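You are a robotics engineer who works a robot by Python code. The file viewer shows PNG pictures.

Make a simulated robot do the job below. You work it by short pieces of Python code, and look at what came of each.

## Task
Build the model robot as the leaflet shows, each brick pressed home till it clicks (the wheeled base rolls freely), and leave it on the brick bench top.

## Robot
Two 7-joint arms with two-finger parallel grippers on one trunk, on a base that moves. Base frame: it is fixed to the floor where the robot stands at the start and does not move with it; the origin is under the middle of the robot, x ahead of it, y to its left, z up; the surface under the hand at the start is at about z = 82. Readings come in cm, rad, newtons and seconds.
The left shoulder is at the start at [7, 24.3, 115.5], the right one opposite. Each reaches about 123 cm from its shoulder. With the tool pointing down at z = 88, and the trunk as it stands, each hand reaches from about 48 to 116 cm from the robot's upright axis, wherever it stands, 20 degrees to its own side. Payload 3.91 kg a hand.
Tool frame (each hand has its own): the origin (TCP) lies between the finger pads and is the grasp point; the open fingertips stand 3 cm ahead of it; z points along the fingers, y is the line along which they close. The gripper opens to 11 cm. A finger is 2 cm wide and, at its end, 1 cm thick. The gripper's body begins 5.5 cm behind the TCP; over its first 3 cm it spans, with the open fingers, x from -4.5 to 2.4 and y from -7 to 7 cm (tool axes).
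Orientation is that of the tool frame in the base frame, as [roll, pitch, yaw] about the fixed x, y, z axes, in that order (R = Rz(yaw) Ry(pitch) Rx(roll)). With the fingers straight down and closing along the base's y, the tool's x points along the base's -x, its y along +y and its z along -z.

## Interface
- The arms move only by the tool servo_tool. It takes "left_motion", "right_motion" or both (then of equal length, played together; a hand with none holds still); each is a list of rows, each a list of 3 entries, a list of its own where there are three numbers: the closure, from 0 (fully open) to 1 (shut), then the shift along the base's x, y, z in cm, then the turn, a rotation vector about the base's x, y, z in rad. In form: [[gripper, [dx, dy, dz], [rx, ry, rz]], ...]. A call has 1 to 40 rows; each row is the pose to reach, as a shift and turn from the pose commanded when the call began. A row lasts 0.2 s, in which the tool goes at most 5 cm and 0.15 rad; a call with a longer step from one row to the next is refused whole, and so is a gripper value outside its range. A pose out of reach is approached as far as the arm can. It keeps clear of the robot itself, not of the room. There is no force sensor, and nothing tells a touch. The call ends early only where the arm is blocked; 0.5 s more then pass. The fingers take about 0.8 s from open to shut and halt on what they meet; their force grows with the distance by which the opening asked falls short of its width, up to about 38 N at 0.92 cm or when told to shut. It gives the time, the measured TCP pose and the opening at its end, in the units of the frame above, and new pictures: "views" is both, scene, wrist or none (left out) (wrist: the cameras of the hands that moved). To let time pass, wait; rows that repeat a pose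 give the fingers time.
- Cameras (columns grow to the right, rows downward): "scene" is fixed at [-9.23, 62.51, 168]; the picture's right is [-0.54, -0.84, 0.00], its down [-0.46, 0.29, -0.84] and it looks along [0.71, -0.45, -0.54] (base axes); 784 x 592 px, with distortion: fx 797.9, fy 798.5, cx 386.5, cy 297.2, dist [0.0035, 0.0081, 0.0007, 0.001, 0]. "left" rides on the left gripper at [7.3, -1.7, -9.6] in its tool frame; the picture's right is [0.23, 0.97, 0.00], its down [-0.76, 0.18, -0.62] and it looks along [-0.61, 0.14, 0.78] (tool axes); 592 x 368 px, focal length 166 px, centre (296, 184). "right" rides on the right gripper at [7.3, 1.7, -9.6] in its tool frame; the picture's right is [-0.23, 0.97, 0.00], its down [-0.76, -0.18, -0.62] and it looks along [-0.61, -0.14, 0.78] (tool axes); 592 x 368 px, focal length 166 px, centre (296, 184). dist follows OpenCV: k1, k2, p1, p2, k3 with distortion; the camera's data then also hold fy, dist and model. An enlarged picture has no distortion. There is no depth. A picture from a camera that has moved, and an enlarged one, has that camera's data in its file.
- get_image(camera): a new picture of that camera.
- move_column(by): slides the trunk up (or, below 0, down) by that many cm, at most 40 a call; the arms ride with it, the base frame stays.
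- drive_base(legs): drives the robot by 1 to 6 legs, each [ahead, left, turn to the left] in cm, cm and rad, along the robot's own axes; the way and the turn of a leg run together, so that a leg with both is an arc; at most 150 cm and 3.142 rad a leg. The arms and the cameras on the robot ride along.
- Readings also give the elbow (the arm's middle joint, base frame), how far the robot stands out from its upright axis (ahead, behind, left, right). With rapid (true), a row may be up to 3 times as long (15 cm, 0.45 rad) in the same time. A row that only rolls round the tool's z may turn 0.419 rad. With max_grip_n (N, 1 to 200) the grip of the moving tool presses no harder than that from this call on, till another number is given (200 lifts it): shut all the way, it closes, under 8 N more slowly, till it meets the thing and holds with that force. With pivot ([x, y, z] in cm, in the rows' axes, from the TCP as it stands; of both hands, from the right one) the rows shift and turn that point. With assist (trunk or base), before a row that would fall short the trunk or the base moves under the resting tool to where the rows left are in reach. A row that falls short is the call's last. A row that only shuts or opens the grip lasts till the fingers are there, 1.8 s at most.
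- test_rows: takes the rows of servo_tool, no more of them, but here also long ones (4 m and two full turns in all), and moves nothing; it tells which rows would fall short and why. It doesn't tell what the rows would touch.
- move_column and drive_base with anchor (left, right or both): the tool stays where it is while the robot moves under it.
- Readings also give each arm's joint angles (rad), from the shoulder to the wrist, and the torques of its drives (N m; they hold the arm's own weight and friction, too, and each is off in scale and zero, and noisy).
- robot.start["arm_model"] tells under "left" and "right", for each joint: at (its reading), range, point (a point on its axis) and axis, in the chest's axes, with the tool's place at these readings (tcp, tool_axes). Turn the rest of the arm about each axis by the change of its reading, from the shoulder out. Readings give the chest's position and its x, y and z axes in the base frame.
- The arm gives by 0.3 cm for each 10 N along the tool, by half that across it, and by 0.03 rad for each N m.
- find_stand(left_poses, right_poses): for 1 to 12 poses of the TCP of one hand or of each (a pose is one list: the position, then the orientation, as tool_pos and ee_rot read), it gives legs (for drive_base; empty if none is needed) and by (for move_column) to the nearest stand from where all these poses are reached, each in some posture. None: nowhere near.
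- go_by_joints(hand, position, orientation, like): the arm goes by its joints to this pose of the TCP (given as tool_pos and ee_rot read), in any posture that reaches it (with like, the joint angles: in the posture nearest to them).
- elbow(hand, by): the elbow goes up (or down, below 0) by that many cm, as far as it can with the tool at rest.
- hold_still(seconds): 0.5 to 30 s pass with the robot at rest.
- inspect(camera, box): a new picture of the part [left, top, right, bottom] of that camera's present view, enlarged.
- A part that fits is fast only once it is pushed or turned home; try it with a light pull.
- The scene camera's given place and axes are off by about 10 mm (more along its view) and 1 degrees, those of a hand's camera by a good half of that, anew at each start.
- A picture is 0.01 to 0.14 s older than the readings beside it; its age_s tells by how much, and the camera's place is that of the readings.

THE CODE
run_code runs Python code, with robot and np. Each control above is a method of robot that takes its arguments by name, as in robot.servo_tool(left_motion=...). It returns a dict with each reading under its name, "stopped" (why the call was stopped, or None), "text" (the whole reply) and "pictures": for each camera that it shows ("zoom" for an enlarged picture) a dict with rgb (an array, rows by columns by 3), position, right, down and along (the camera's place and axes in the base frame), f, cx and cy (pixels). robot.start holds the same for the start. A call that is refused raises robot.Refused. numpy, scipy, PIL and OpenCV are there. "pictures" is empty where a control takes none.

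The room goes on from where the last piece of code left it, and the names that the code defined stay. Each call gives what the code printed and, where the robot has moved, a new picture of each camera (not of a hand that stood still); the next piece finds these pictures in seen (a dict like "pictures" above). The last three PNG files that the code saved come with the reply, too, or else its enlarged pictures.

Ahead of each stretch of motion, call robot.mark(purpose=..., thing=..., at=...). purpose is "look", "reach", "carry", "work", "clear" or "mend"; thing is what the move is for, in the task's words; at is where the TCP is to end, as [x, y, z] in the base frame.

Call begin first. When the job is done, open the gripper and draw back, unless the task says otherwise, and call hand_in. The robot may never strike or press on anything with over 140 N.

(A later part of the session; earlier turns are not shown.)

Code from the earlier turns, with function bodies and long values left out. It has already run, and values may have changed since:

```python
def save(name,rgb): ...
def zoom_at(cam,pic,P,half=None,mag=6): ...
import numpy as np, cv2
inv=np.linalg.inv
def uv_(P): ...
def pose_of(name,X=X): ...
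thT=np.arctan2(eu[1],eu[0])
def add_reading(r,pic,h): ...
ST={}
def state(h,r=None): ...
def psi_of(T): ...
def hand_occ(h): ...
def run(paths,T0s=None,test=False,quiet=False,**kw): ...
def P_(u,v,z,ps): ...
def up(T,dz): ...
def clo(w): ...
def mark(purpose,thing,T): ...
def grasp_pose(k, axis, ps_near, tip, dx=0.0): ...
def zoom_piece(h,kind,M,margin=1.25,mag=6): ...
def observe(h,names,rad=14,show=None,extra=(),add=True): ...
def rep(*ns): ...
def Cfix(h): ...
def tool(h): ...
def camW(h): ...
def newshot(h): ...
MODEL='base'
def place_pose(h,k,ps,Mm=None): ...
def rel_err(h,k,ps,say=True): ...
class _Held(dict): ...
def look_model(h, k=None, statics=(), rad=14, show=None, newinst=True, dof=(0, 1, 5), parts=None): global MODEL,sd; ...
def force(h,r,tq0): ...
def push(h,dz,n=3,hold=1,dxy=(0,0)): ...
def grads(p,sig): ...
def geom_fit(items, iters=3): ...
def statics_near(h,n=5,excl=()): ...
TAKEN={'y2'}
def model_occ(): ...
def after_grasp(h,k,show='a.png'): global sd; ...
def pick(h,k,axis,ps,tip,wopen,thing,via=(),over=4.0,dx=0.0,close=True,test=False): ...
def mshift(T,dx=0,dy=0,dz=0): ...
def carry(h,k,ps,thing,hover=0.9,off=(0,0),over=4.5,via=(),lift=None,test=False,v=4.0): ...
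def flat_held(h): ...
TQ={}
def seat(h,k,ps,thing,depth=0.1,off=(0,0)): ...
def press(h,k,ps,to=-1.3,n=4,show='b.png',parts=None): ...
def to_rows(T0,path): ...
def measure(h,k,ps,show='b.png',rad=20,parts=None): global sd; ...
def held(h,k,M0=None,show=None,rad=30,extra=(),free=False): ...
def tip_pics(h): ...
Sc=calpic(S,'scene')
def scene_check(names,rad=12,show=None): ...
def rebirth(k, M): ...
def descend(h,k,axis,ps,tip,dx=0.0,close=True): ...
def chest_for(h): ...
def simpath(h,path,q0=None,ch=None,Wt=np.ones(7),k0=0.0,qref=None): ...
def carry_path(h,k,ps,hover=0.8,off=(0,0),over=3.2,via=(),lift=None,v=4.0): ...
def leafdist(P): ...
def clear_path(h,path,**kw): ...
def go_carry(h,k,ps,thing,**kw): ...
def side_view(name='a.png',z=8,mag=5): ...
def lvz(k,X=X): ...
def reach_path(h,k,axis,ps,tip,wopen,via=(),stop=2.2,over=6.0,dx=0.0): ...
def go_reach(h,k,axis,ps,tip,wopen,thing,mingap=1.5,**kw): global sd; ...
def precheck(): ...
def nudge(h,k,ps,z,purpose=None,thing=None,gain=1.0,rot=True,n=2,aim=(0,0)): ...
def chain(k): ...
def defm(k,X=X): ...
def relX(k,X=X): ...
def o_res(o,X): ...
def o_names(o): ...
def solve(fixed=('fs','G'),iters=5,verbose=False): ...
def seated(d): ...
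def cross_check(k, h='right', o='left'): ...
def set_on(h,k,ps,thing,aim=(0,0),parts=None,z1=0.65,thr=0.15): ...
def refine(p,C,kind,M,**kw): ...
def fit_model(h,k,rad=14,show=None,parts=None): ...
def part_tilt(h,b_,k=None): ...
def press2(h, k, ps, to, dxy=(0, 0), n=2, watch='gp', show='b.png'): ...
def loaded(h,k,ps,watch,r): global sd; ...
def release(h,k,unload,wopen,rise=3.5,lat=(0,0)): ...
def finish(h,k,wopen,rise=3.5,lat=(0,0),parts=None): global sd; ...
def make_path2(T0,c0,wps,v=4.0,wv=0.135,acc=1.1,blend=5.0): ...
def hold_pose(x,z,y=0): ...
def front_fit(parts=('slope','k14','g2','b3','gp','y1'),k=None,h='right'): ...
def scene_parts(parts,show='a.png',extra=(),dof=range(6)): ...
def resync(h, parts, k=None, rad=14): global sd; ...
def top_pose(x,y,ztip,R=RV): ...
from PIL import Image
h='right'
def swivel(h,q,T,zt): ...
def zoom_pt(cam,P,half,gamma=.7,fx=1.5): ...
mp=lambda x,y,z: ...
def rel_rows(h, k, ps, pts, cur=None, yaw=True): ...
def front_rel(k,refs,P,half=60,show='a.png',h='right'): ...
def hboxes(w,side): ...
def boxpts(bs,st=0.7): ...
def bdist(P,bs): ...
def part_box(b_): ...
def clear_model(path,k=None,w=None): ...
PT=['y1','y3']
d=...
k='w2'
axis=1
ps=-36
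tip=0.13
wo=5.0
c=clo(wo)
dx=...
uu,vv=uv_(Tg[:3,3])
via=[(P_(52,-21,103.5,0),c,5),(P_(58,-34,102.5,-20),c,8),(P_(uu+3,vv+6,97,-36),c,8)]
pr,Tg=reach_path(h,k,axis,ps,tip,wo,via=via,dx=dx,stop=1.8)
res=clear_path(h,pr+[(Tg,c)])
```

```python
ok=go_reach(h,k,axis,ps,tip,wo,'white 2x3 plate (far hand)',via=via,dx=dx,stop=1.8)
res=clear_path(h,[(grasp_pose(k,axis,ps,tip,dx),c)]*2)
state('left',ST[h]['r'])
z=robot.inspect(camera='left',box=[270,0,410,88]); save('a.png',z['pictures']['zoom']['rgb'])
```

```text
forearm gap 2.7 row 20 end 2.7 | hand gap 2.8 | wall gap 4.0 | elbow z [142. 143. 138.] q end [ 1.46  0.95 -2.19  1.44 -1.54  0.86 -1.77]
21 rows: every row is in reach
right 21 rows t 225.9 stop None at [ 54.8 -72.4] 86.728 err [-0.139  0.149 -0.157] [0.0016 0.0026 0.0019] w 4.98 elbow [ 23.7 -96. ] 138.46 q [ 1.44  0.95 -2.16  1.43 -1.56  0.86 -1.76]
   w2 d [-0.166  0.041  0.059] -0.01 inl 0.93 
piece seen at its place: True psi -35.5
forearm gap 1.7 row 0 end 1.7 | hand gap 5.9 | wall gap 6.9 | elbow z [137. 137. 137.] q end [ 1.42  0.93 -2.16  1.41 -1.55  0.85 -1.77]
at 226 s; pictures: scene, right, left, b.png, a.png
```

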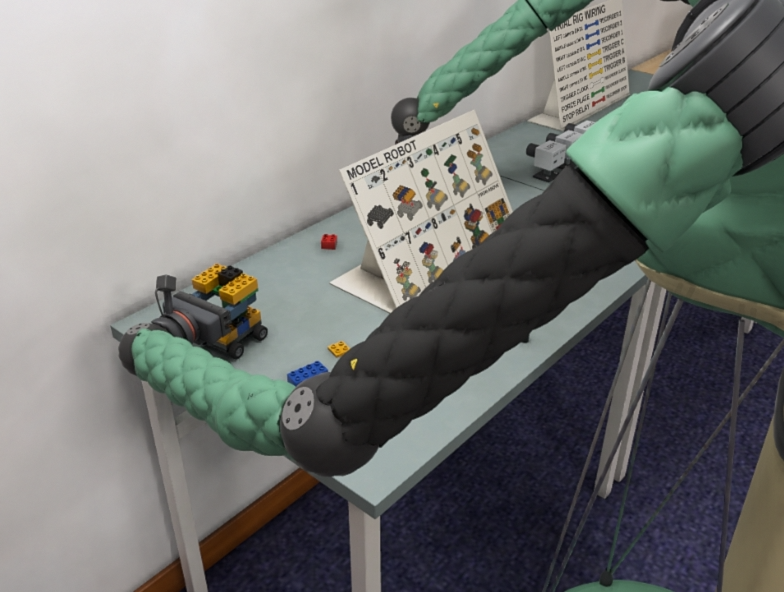

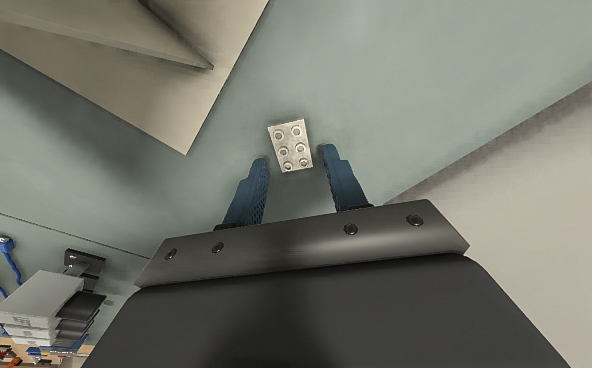

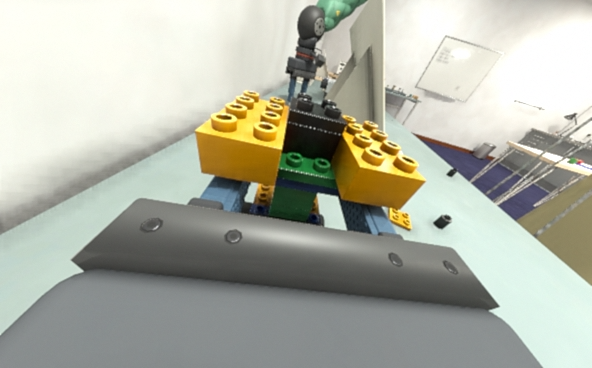

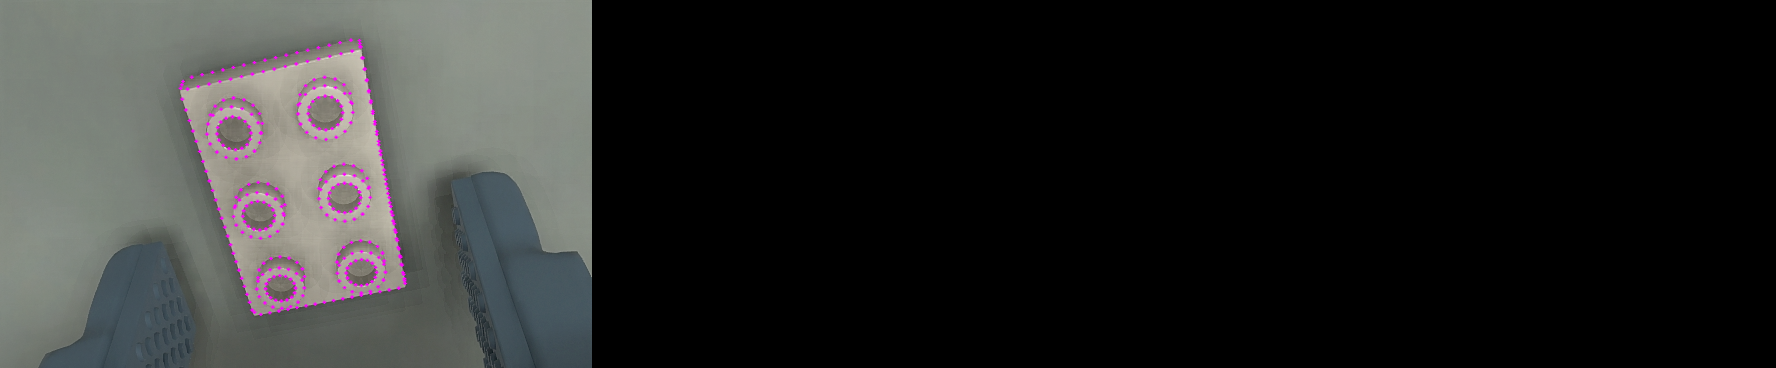

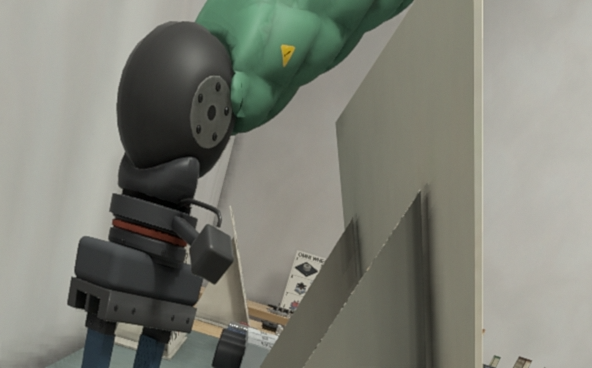

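```python
r=descend(h,k,axis,ps,tip,dx); TAKEN.add(k)
M=held(h,k,pose_of(k),show='a.png',rad=36); M=held(h,k,rad=6,free=True)
ps=-80
via=[(P_(58,-62,100,-40),1,8),(P_(57,-29,104,-62),1,9)]
pc,Tp=carry_path(h,k,ps,via=via,lift=7,over=3.6,hover=0.8); res=clear_path(h,pc); print(res[:,:3].round(1).T); o=clear_model(pc[-9:],k,3.1)
print((inv(pose_of(MODEL))@Tp)[:3,3].round(2))
```

```text
right 4 rows t 227.8 stop None at [ 54.8 -72.6] 85.274 err [-0.072 -0.027  0.19 ] [-0.0012 -0.0013  0.0024] w 3.08 elbow [ 24.3 -95.4] 138.34 q [ 1.43  0.93 -2.18  1.41 -1.55  0.84 -1.76]
  held w2 in tool [ 0.638 -0.021  3.319] yaw 0.17 free dz 0.128 tilt [0.0017 0.001 ] inl 0.74 med 0.63 | world z 0.0 tilt [0. 0.]
  HEIGHT IN HAND CHANGED 0.129
  held w2 in tool [ 0.695 -0.006  3.19 ] yaw 0.11 free dz 0.129 tilt [0.0023 0.0002] inl 0.94 med 0.27 | world z 0.129 tilt [ 0. -0.]
forearm gap 2.0 row 0 end 17.6 | hand gap 2.3 | wall gap 3.6 | elbow z [138. 144. 140.] q end [ 1.52  0.1  -2.04  1.17 -1.42  1.12 -0.42]
[[ 2.   2.9  4.3  6.5  8.8 10.9 12.5 13.5 14.  14.2 14.5 14.7 15.  15.4 15.8 16.4 16.9 17.5 18.2 19.  18.9 18.  17.6]
 [ 5.5  4.8  3.6  2.3  2.4  4.1  4.   4.3  4.6  4.8  5.   5.7  6.7  6.9  9.   9.2 10.9 13.8 17.3 20.7 22.9 23.1 23.1]
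 [ 7.   7.   6.9  6.5  5.6  4.6  4.   3.7  3.6  3.7  3.7  3.8  3.9  4.2  4.8  5.7  7.   8.6 10.2 11.6 12.5 12.6 12.6]]
hand-model [16.  12.5  9.   5.5  3.3  3.   2.   0.8  0.6] 
hand-left hand [17.1 13.9 10.8  8.2  6.9  6.3  5.   3.7  3.3]
piece [14.1 10.5  7.1  4.3  3.2  2.8  1.7  0.3  0.1]
[ 1.72 -3.19 16.65]
at 228 s; pictures: scene, right, a.png
```

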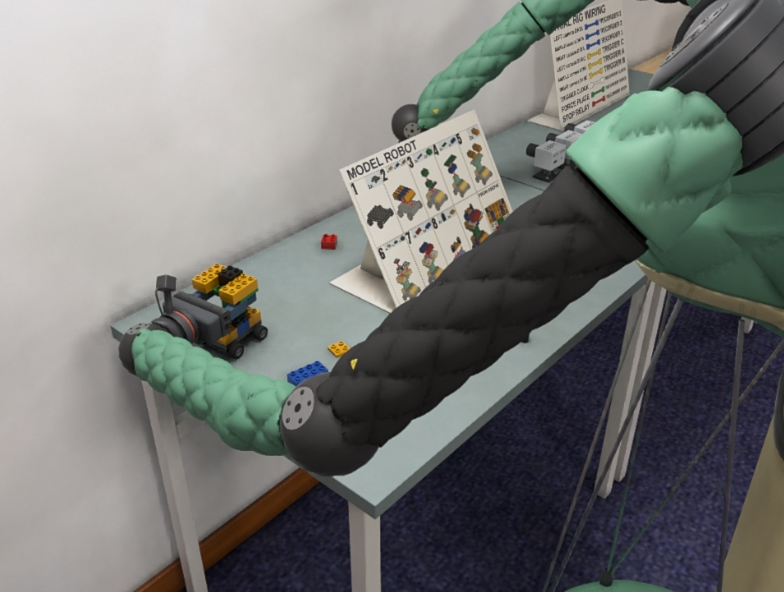

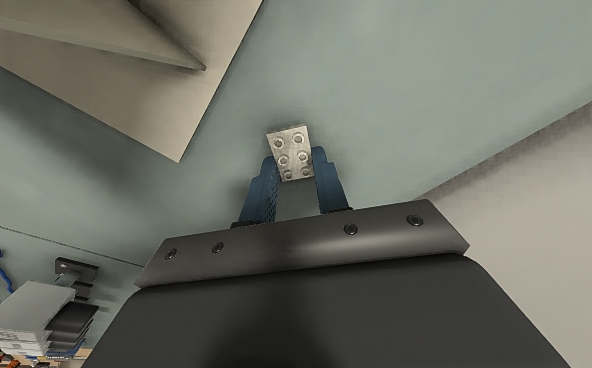

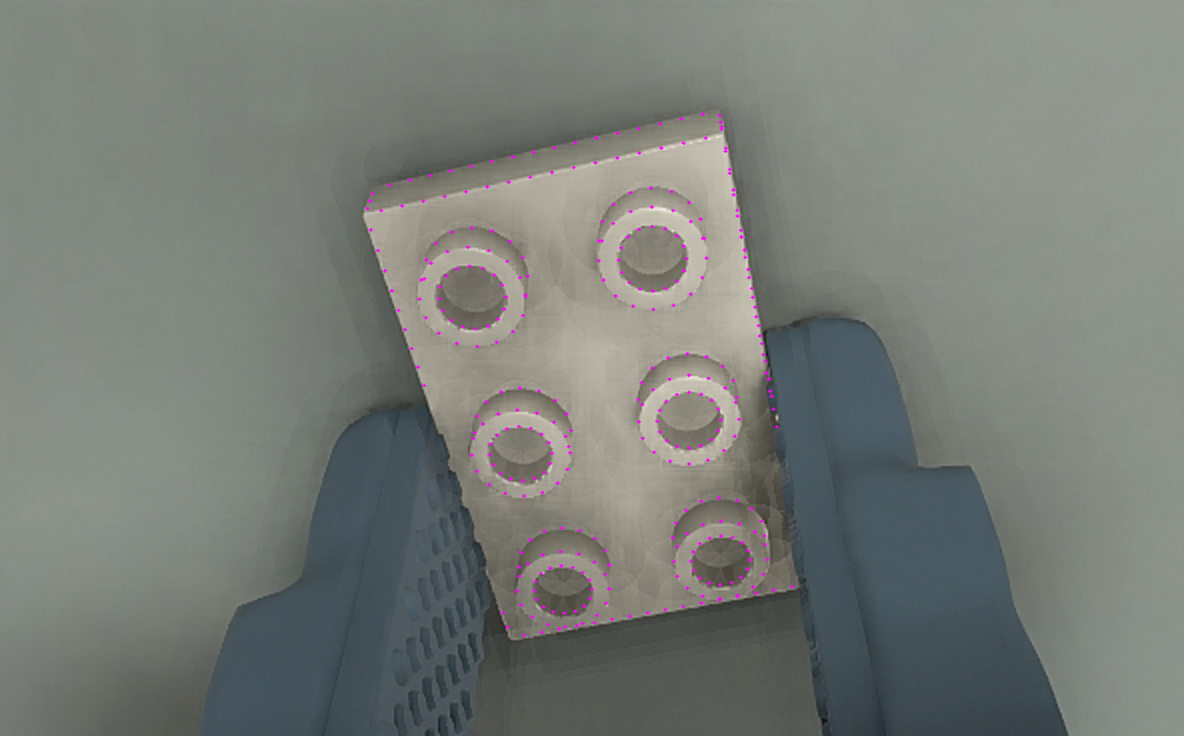

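```python
r=go_carry(h,k,ps,'white 2x3 plate (far hand)',via=via,lift=7,over=3.6,hover=0.9,off=(0.05,-0.05))
PT=['y1','y3']
Tp,d,w=measure(h,k,ps,parts=PT)
cross_check(k)
```

```text
forearm gap 2.0 row 0 end 17.7 | hand gap 2.3 | wall gap 3.6 | elbow z [138. 144. 140.] q end [ 1.52  0.1  -2.04  1.17 -1.42  1.12 -0.42]
23 rows: every row is in reach
right 23 rows t 233.4 stop None at [49.5 -9.7] 99.305 err [ 0.271 -0.209 -0.198] [-0.0064 -0.0023 -0.0009] w 3.08 elbow [ 33.4 -52.5] 140.94 q [ 1.52  0.11 -2.04  1.2  -1.44  1.12 -0.4 ]
  held w2 in tool [ 0.694 -0.007  3.19 ] yaw 0.13 free dz 0.024 tilt [-0.0012  0.005 ] inl 0.96 med 0.28 | world z 14.155 tilt [-0.0023  0.0064]
   b1 d [ 0.174 -0.121 -0.08 ] 0.02 inl 0.95 
   red d [ 0.199 -0.112 -0.053] 0.03 inl 0.89 
   yp d [ 0.167 -0.141 -0.098] 0.04 inl 0.94 
   c1 d [ 0.063 -0.294 -0.218] -0.0 inl 0.79 
   part y1 d [ 0.057 -0.01  -0.02 ] -0.01 inl 0.93 N 135 
   part y3 d [ 0.055 -0.022 -0.032] -0.18 inl 0.93 N 360 
   model moved [ 0.054 -0.007] -0.14 now [ 46.4 -11.6]
  >> off target (model frame) xyz [-0.178 -0.079  0.821] rot [-0.0008  0.0058  0.0003]
cross check: not seen
at 234 s; pictures: scene, right, left, b.png
```

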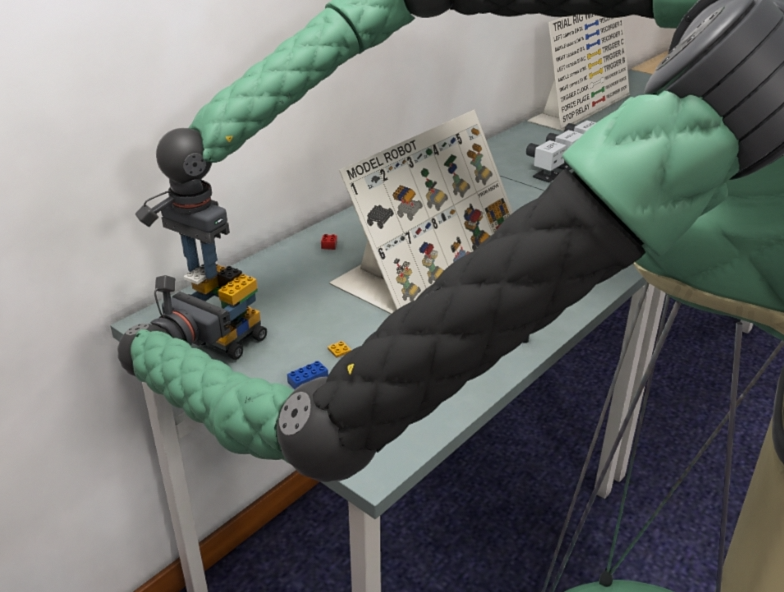

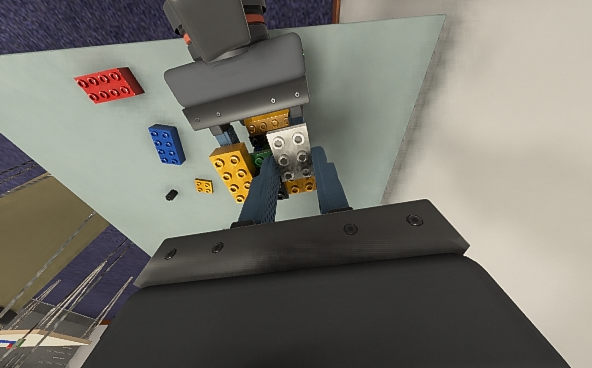

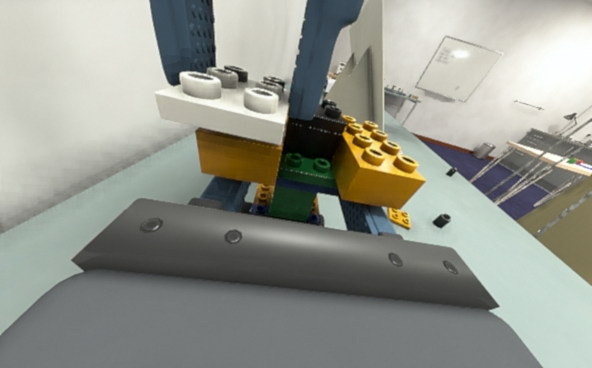

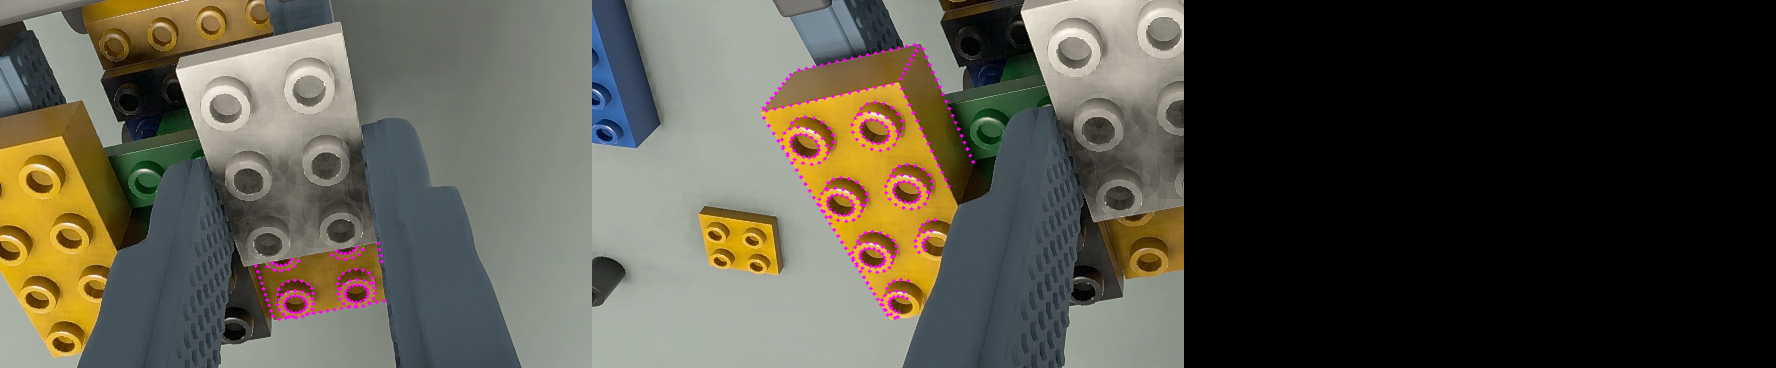

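```python
d=set_on(h,k,ps,'white 2x3 plate (far hand)',parts=PT,aim=(0.015,-0.005),z1=0.72); print(seated(d))
state('left',ST[h]['r']); save('a.png',zoom_pt('left',mp(3.2,-3.2,13.6),90,fx=2))
```

```text
right 2 rows t 235.0 stop None at [49.4 -9.4] 99.431 err [0.07  0.053 0.105] [-0.0013 -0.0012  0.001 ] w 3.08 elbow [ 33.2 -52.4] 140.67 q [ 1.52  0.11 -2.04  1.19 -1.44  1.12 -0.4 ]
  held w2 in tool [ 0.691 -0.006  3.194] yaw 0.1 free dz 0.025 tilt [-0.0014  0.0043] inl 0.96 med 0.27 | world z 14.277 tilt [-0.0044  0.0063]
   b1 d [ 0.189 -0.049  0.076] 0.0 inl 0.95 
   red d [ 0.198 -0.042  0.077] 0.01 inl 0.91 
   yp d [ 0.188 -0.063  0.074] -0.02 inl 0.94 
   c1 d [ 0.104 -0.193 -0.039] 0.0 inl 0.82 
   part y1 d [-0.007  0.035 -0.019] 0.55 inl 0.93 N 179 
   part y3 d [ 0.006  0.006 -0.006] -0.01 inl 0.92 N 333 
   model moved [-0.006  0.013] -0.02 now [ 46.4 -11.6]
  >> off target (model frame) xyz [0.126 0.045 0.745] rot [-0.0012  0.0062  0.0012]
right 4 rows t 236.0 stop None at [49.2 -9.4] 98.944 err [-0.038 -0.053  0.164] [-0.0008  0.0012 -0.0007] w 3.08 elbow [ 33.5 -52. ] 140.78 q [ 1.52  0.1  -2.05  1.18 -1.44  1.1  -0.4 ]
  held w2 in tool [ 0.691 -0.007  3.196] yaw 0.11 free dz 0.025 tilt [-0.0019  0.0058] inl 0.92 med 0.27 | world z 13.791 tilt [-0.0025  0.0059]
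   b1 d [-0.047 -0.106  0.026] 0.01 inl 0.95 
   red d [-0.017 -0.088  0.064] -0.0 inl 0.89 
   yp d [-0.054 -0.12   0.009] -0.0 inl 0.94 
   c1 d [-0.138 -0.238 -0.087] -0.0 inl 0.86 
   part y1 d [ 0.059 -0.007  0.007] -0.07 inl 0.92 N 198 
   part y3 d [ 0.044 -0.012 -0.001] 0.02 inl 0.93 N 340 
   model moved [ 0.035 -0.004] -0.01 now [ 46.4 -11.6]
  >> off target (model frame) xyz [0.024 0.    0.324] rot [-0.0005  0.0065  0.0005]
force [0.5 1.3 1.7]
True
at 236 s; pictures: scene, right, left, b.png, a.png
```

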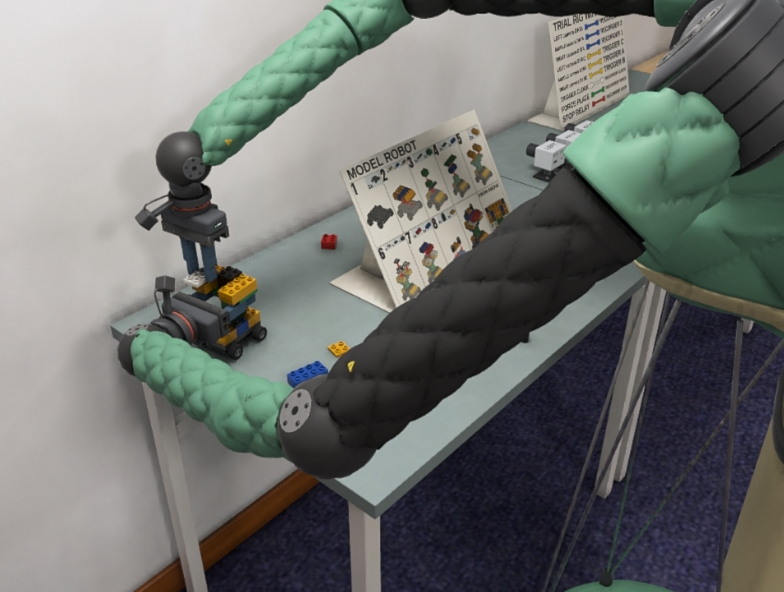

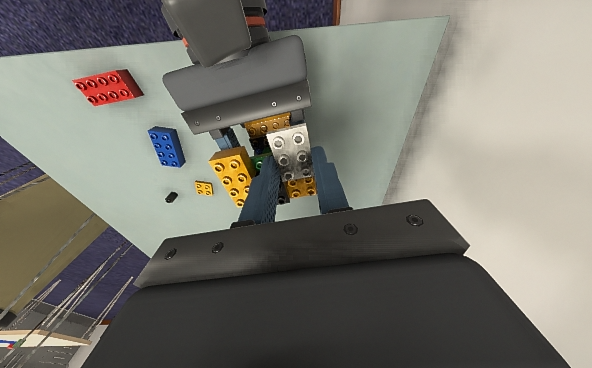

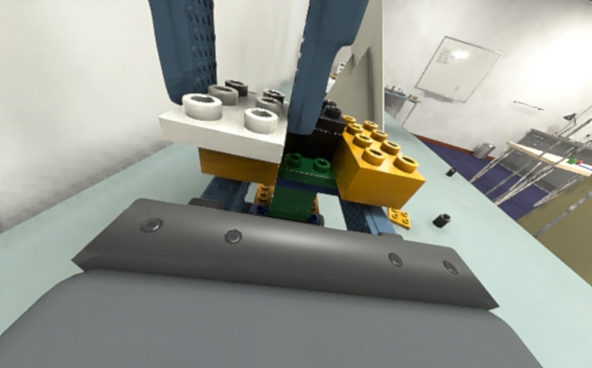

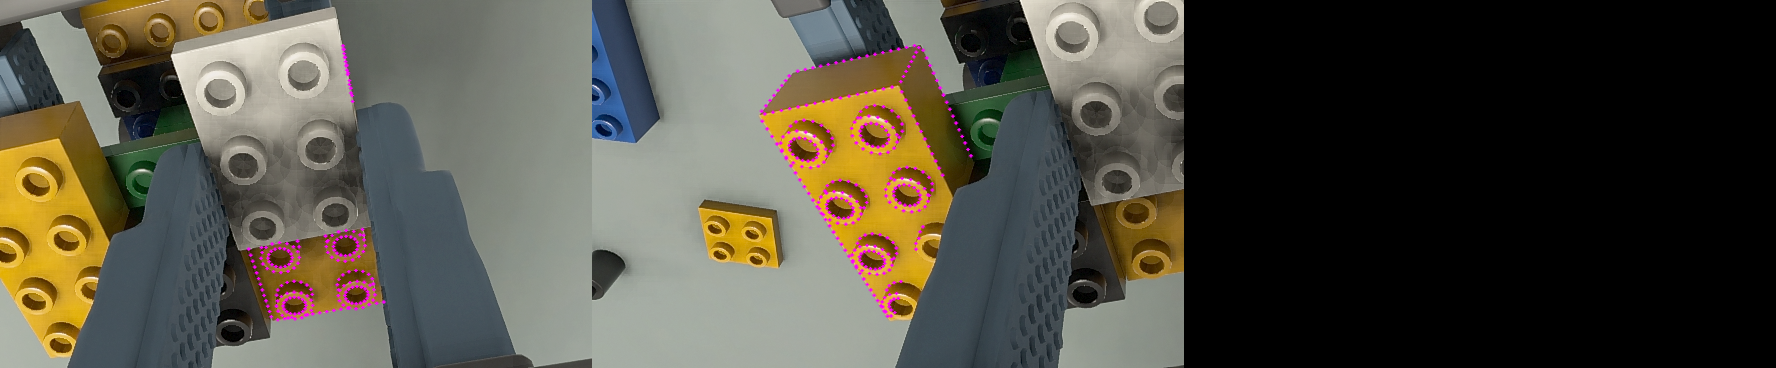

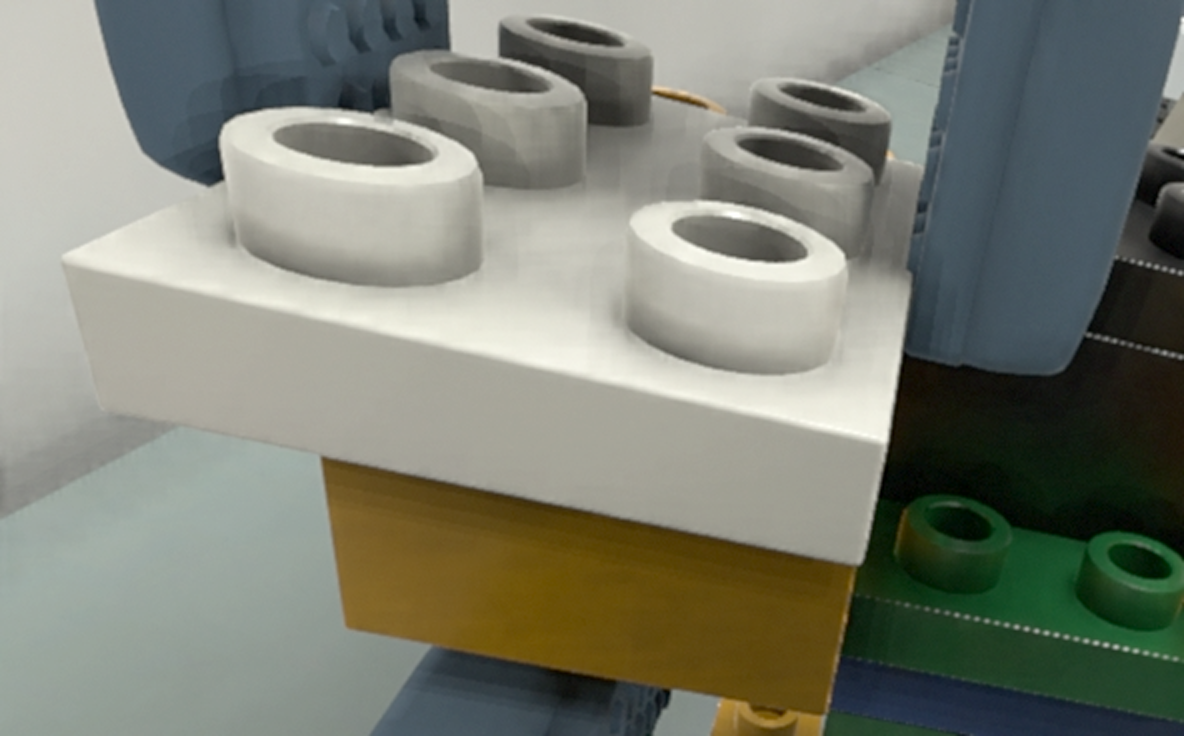

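```python
def press3(h,k,ps,to,dxy,parts,n=4):
    v=pose_of(MODEL)[:3,:3]@np.array([*dxy,0]); r=push(h,ST[h]['cmd_z']-to,n=n,hold=0,dxy=v[:2]); ST[h]['cmd_z']=to
    Tp,d,w=measure(h,k,ps,parts=parts); ST[h]['gap']=d[2]; print('force',force(h,r,TQ[h])); state('left',r); return d
def scene_zoom(name='c.png',P=(0,0,11),g=.7):
    p=zoom_at('scene',Sc,mp(*P)); save(name,cv2.resize((255*(p['rgb']/255.)**g).astype(np.uint8),None,fx=1.6,fy=1.6,interpolation=cv2.INTER_CUBIC))
d=press3(h,k,ps,-0.62,(-0.08,0.03),PT)
part_tilt(h,'y3',k); front_fit(('g2','gp','y1','y3'),k); scene_zoom()
```

```text
right 4 rows t 236.9 stop None at [49.3 -9.5] 98.643 err [ 0.021 -0.024  0.485] [ 0.0012  0.0005 -0.0003] w 3.08 elbow [ 33.7 -52.1] 140.67 q [ 1.51  0.1  -2.05  1.18 -1.44  1.1  -0.4 ]
  held w2 in tool [ 0.693 -0.007  3.195] yaw 0.11 free dz 0.029 tilt [-0.0008  0.0053] inl 0.92 med 0.29 | world z 13.491 tilt [-0.0028  0.0045]
   b1 d [-0.016 -0.064  0.025] 0.02 inl 0.95 
   red d [ 0.007 -0.049  0.053] -0.01 inl 0.89 
   yp d [-0.03  -0.095 -0.002] -0.02 inl 0.93 
   c1 d [-0.085 -0.168 -0.064] -0.0 inl 0.82 
   part y1 d [-0.011 -0.013  0.048] -0.08 inl 0.94 N 201 
   part y3 d [-0.055 -0.013  0.011] -0.05 inl 0.91 N 339 
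   model moved [-0.056 -0.007] -0.0 now [ 46.4 -11.6]
  >> off target (model frame) xyz [ 0.011 -0.002  0.   ] rot [-0.0006  0.005   0.0004]
force [-1.7 -0.5 11.2]
   tilt of y3 [0.0097 0.0014] shift [-0.032 -0.002  0.006] inl 0.94
   front g2 roll -0.0073 shift [-0.031  0.04  -0.062] inl 0.92 49
   front gp roll -0.0023 shift [ 0.117 -0.021 -0.007] inl 0.87 118
   front y1 roll 0.0053 shift [0.352 0.026 0.043] inl 0.61 83
   front y3 roll -0.0012 shift [ 0.092 -0.043  0.003] inl 0.73 407
at 237 s; pictures: scene, right, left, b.png, c.png
```

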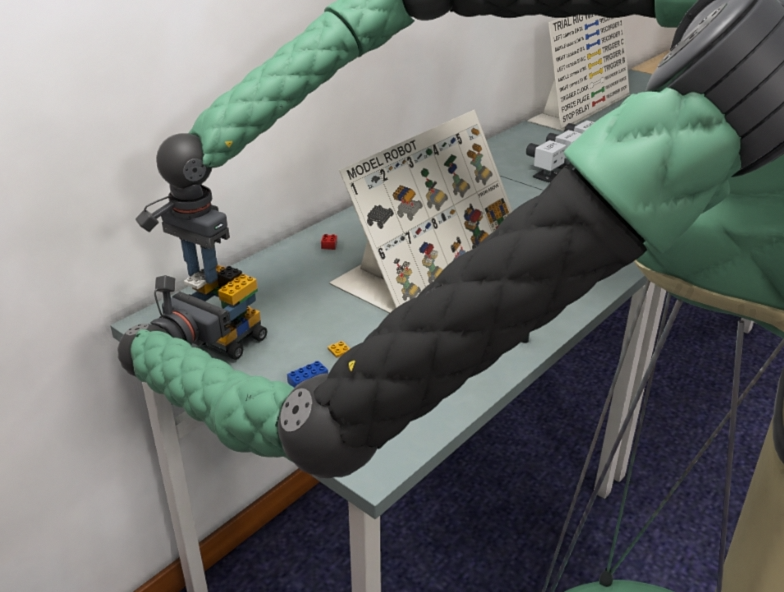

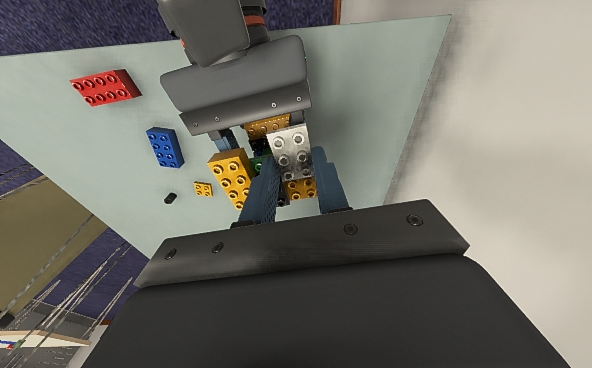

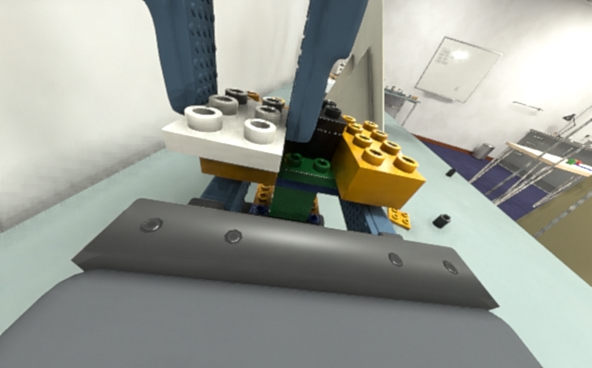

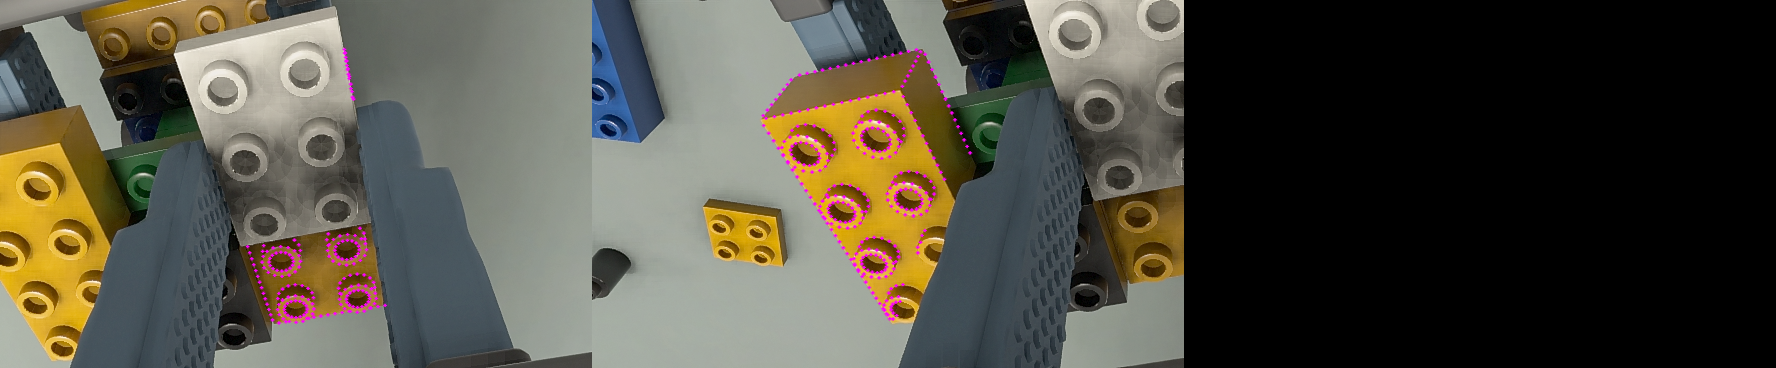

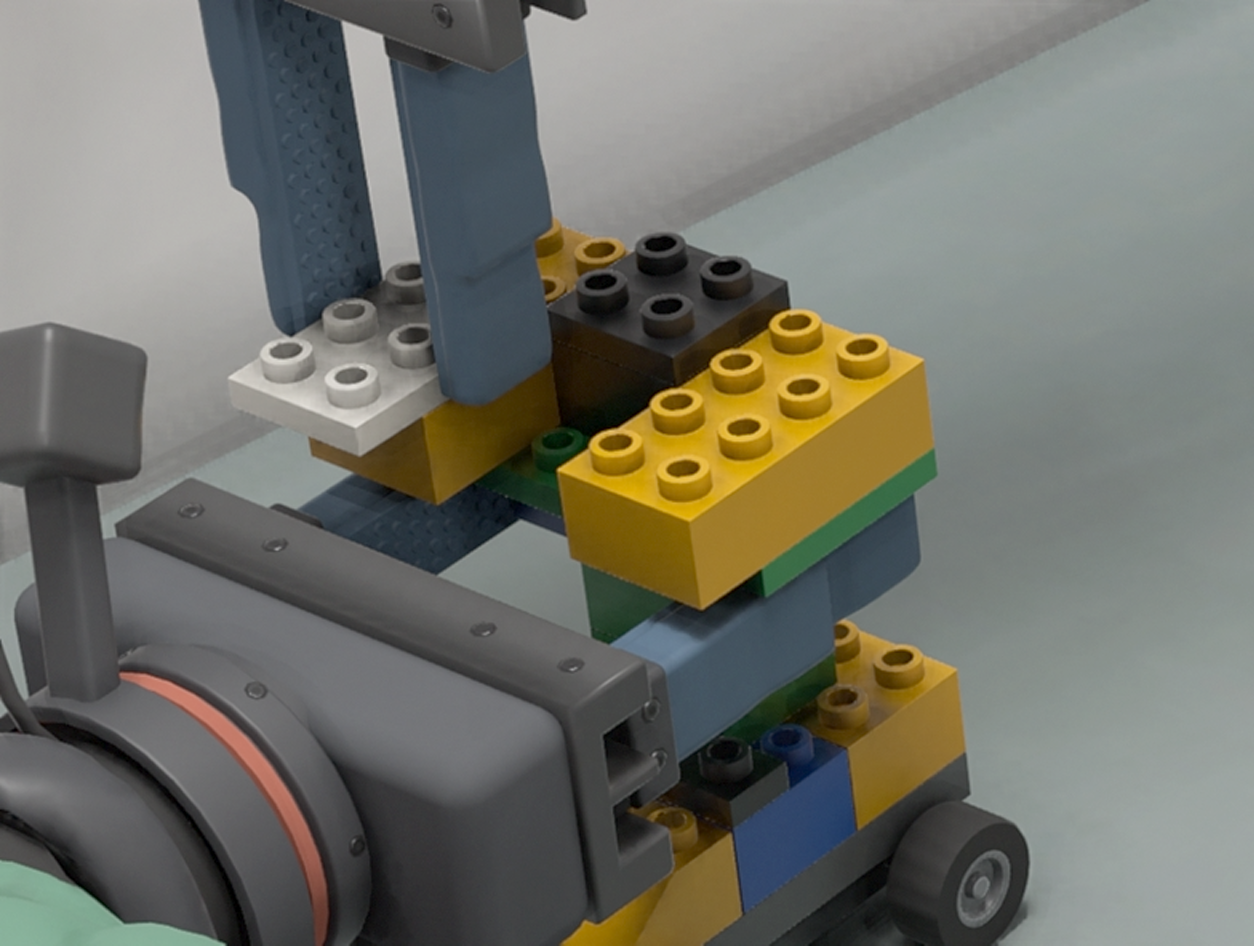

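```python
r=finish(h,k,4.5,rise=4.0,lat=(-0.08,0.03),parts=['y1','y3','w2'])
for b_ in ('y3','w2'): part_tilt(h,b_)
k='w1'; axis=1; ps=18; tip=0.13; wo=5.0; c=clo(wo); dx=-0.75
scene_check([k])
Tg=grasp_pose(k,axis,ps,tip,dx); print((inv(Tg)@pose_of(k))[:3,3].round(2), np.degrees(psi_of(Tg)-thT))
uu,vv=uv_(Tg[:3,3]); print(uu,vv)
via=[(P_(38,-17,104,-58),c,6),(P_(22,-36,99,-12),c,9)]
pr,Tg=reach_path(h,k,axis,ps,tip,wo,via=via,dx=dx,stop=1.8); res=clear_path(h,pr+[(Tg,c)]); print(res[:,:3].round(1).T); o=clear_model(pr[:8])
t=run({h:pr+[(Tg,c)]},test=True); print(t['text'][:300])
```

```text
right 9 rows t 239.4 stop None at [49.2 -9.5] 102.637 err [-0.087 -0.14  -0.586] [-0.0021 -0.0003 -0.0007] w 4.55 elbow [ 33.9 -53. ] 143.14 q [ 1.56  0.12 -2.03  1.23 -1.43  1.13 -0.39]
   b1 d [-0.006 -0.042  0.015] -0.09 inl 0.94 
   red d [ 0.03  -0.026  0.038] -0.08 inl 0.92 
   yp d [-0.033 -0.075 -0.011] -0.04 inl 0.96 
   part y1 d [0.038 0.001 0.007] -0.15 inl 0.93 N 276 
   part y3 d [ 0.008  0.005 -0.028] 0.08 inl 0.91 N 289 
   part w2 d [ 0.058 -0.004  0.045] 0.09 inl 0.96 N 378 
   model moved [ 0.019 -0.002] 0.04 now [ 46.4 -11.6]
   tilt of y3 [0.0065 0.0023] shift [-0.023 -0.003 -0.011] inl 0.91
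   tilt of w2 [-0.0001  0.0076] shift [ 0.017 -0.009  0.043] inl 0.97
  scene w1 d [-0.76  0.15] -0.0 inl None
[0.75 0.   3.13] 18.17623743035852
21.3 -52.6
forearm gap 12.5 row 19 end 12.5 | hand gap 4.3 | wall gap 13.1 | elbow z [142. 147. 142.] q end [ 1.58  0.68 -2.58  2.11 -2.24  0.76 -1.47]
[[20.1 19.9 19.6 19.3 18.8 18.  17.1 16.4 16.3 16.7 17.2 17.6 17.6 17.1 16.3 15.5 14.4 13.7 13.4 12.5]
 [22.8 21.8 20.1 18.2 16.2 14.4 12.8 11.6 10.6 10.6 10.3 10.3 10.3  9.4  8.1  6.9  5.6  4.9  4.7  4.3]
 [13.1 14.2 16.  18.7 21.8 24.7 27.5 30.3 33.2 36.2 38.9 40.8 41.6 41.9 42.2 41.9 41.8 41.8 41.8 41.8]]
hand-model [ 3.3  3.4  3.7  4.   4.8  5.5  7.9 11.1] 
hand-left hand [ 5.3  5.7  6.4  7.5  7.7  8.5 10.2 12.8]
20 rows: every row is in reach
every row is in reach
at 239 s; pictures: scene, right, left, b.png
```

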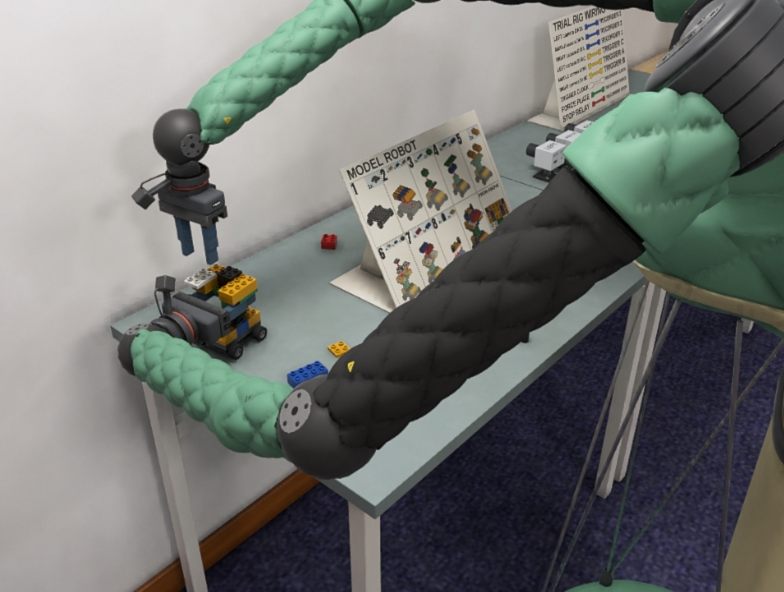

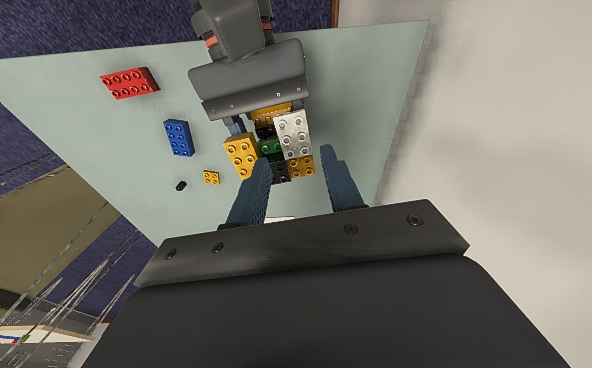

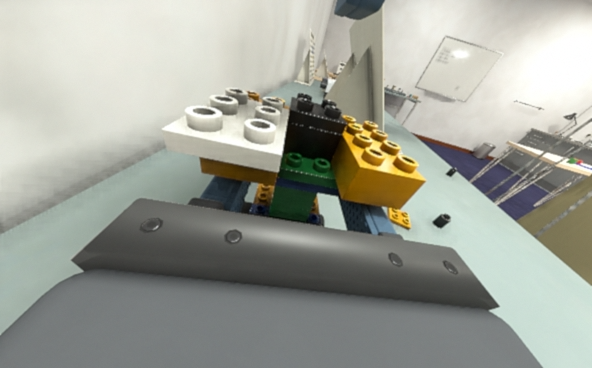

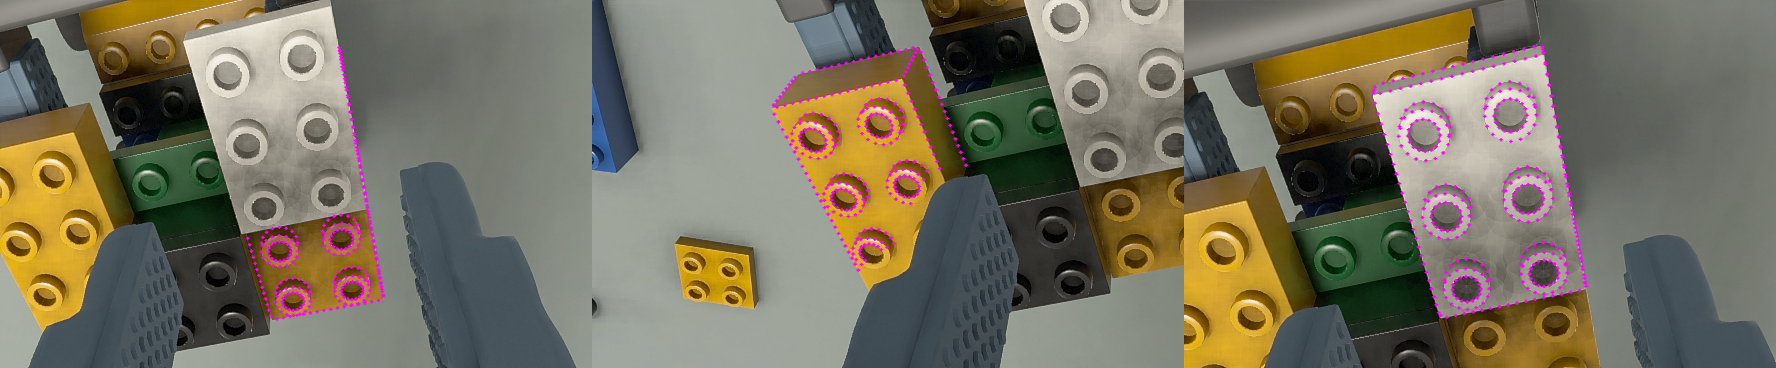

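```python
scene_zoom('a.png',(1,-1,12.5),g=.8)
a=np.array(Image.open('a.png')); save('a.png',cv2.resize(a[200:650,200:850],None,fx=2,fy=2,interpolation=cv2.INTER_CUBIC))
```

```text
at 239 s; pictures: a.png
```

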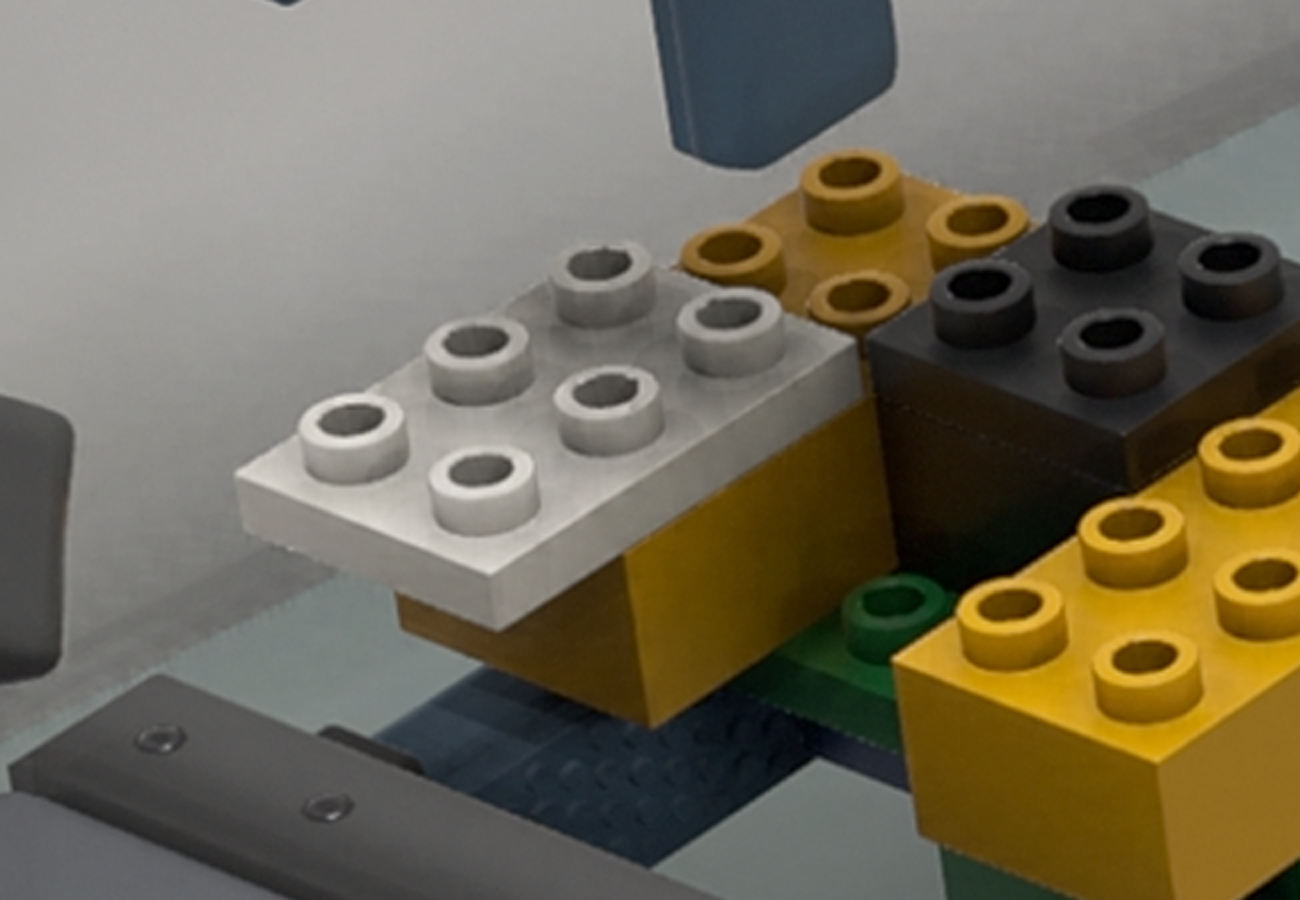

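```python
ok=go_reach(h,k,axis,ps,tip,wo,'white 2x3 plate (near hand)',via=via,dx=dx,stop=1.8)
if ok:
    r=descend(h,k,axis,ps,tip,dx); M=after_grasp(h,k)
```

```text
forearm gap 13.4 row 18 end 13.4 | hand gap 4.7 | wall gap 13.1 | elbow z [142. 147. 143.] q end [ 1.61  0.69 -2.58  2.14 -2.22  0.77 -1.48]
19 rows: every row is in reach
right 19 rows t 244.2 stop None at [ 21.3 -52.6] 86.856 err [ 0.067  0.009 -0.025] [-0.0005  0.0036  0.001 ] w 4.98 elbow [ 24.2 -93.8] 134.2 q [ 1.33  0.89 -2.19  2.13 -2.22  1.02 -1.72]
   w1 d [ 0.034 -0.025  0.083] -0.07 inl 0.87 
   c1 d [0.112 0.009 0.038] -0.0 inl 0.83 
piece seen at its place: True psi 18.4
right 4 rows t 246.2 stop None at [ 21.3 -52.5] 85.095 err [0.024 0.04  0.014] [-0.0022  0.0016  0.0012] w 3.06 elbow [ 24.7 -93.3] 133.39 q [ 1.3   0.88 -2.19  2.1  -2.24  1.   -1.72]
  held w1 in tool [ 0.752 -0.014  3.146] yaw -179.8 free dz 0.056 tilt [-0.0029 -0.0066] inl 0.83 med 0.36 | world z 0.0 tilt [0. 0.]
at 246 s; pictures: scene, right, left, b.png, a.png
```

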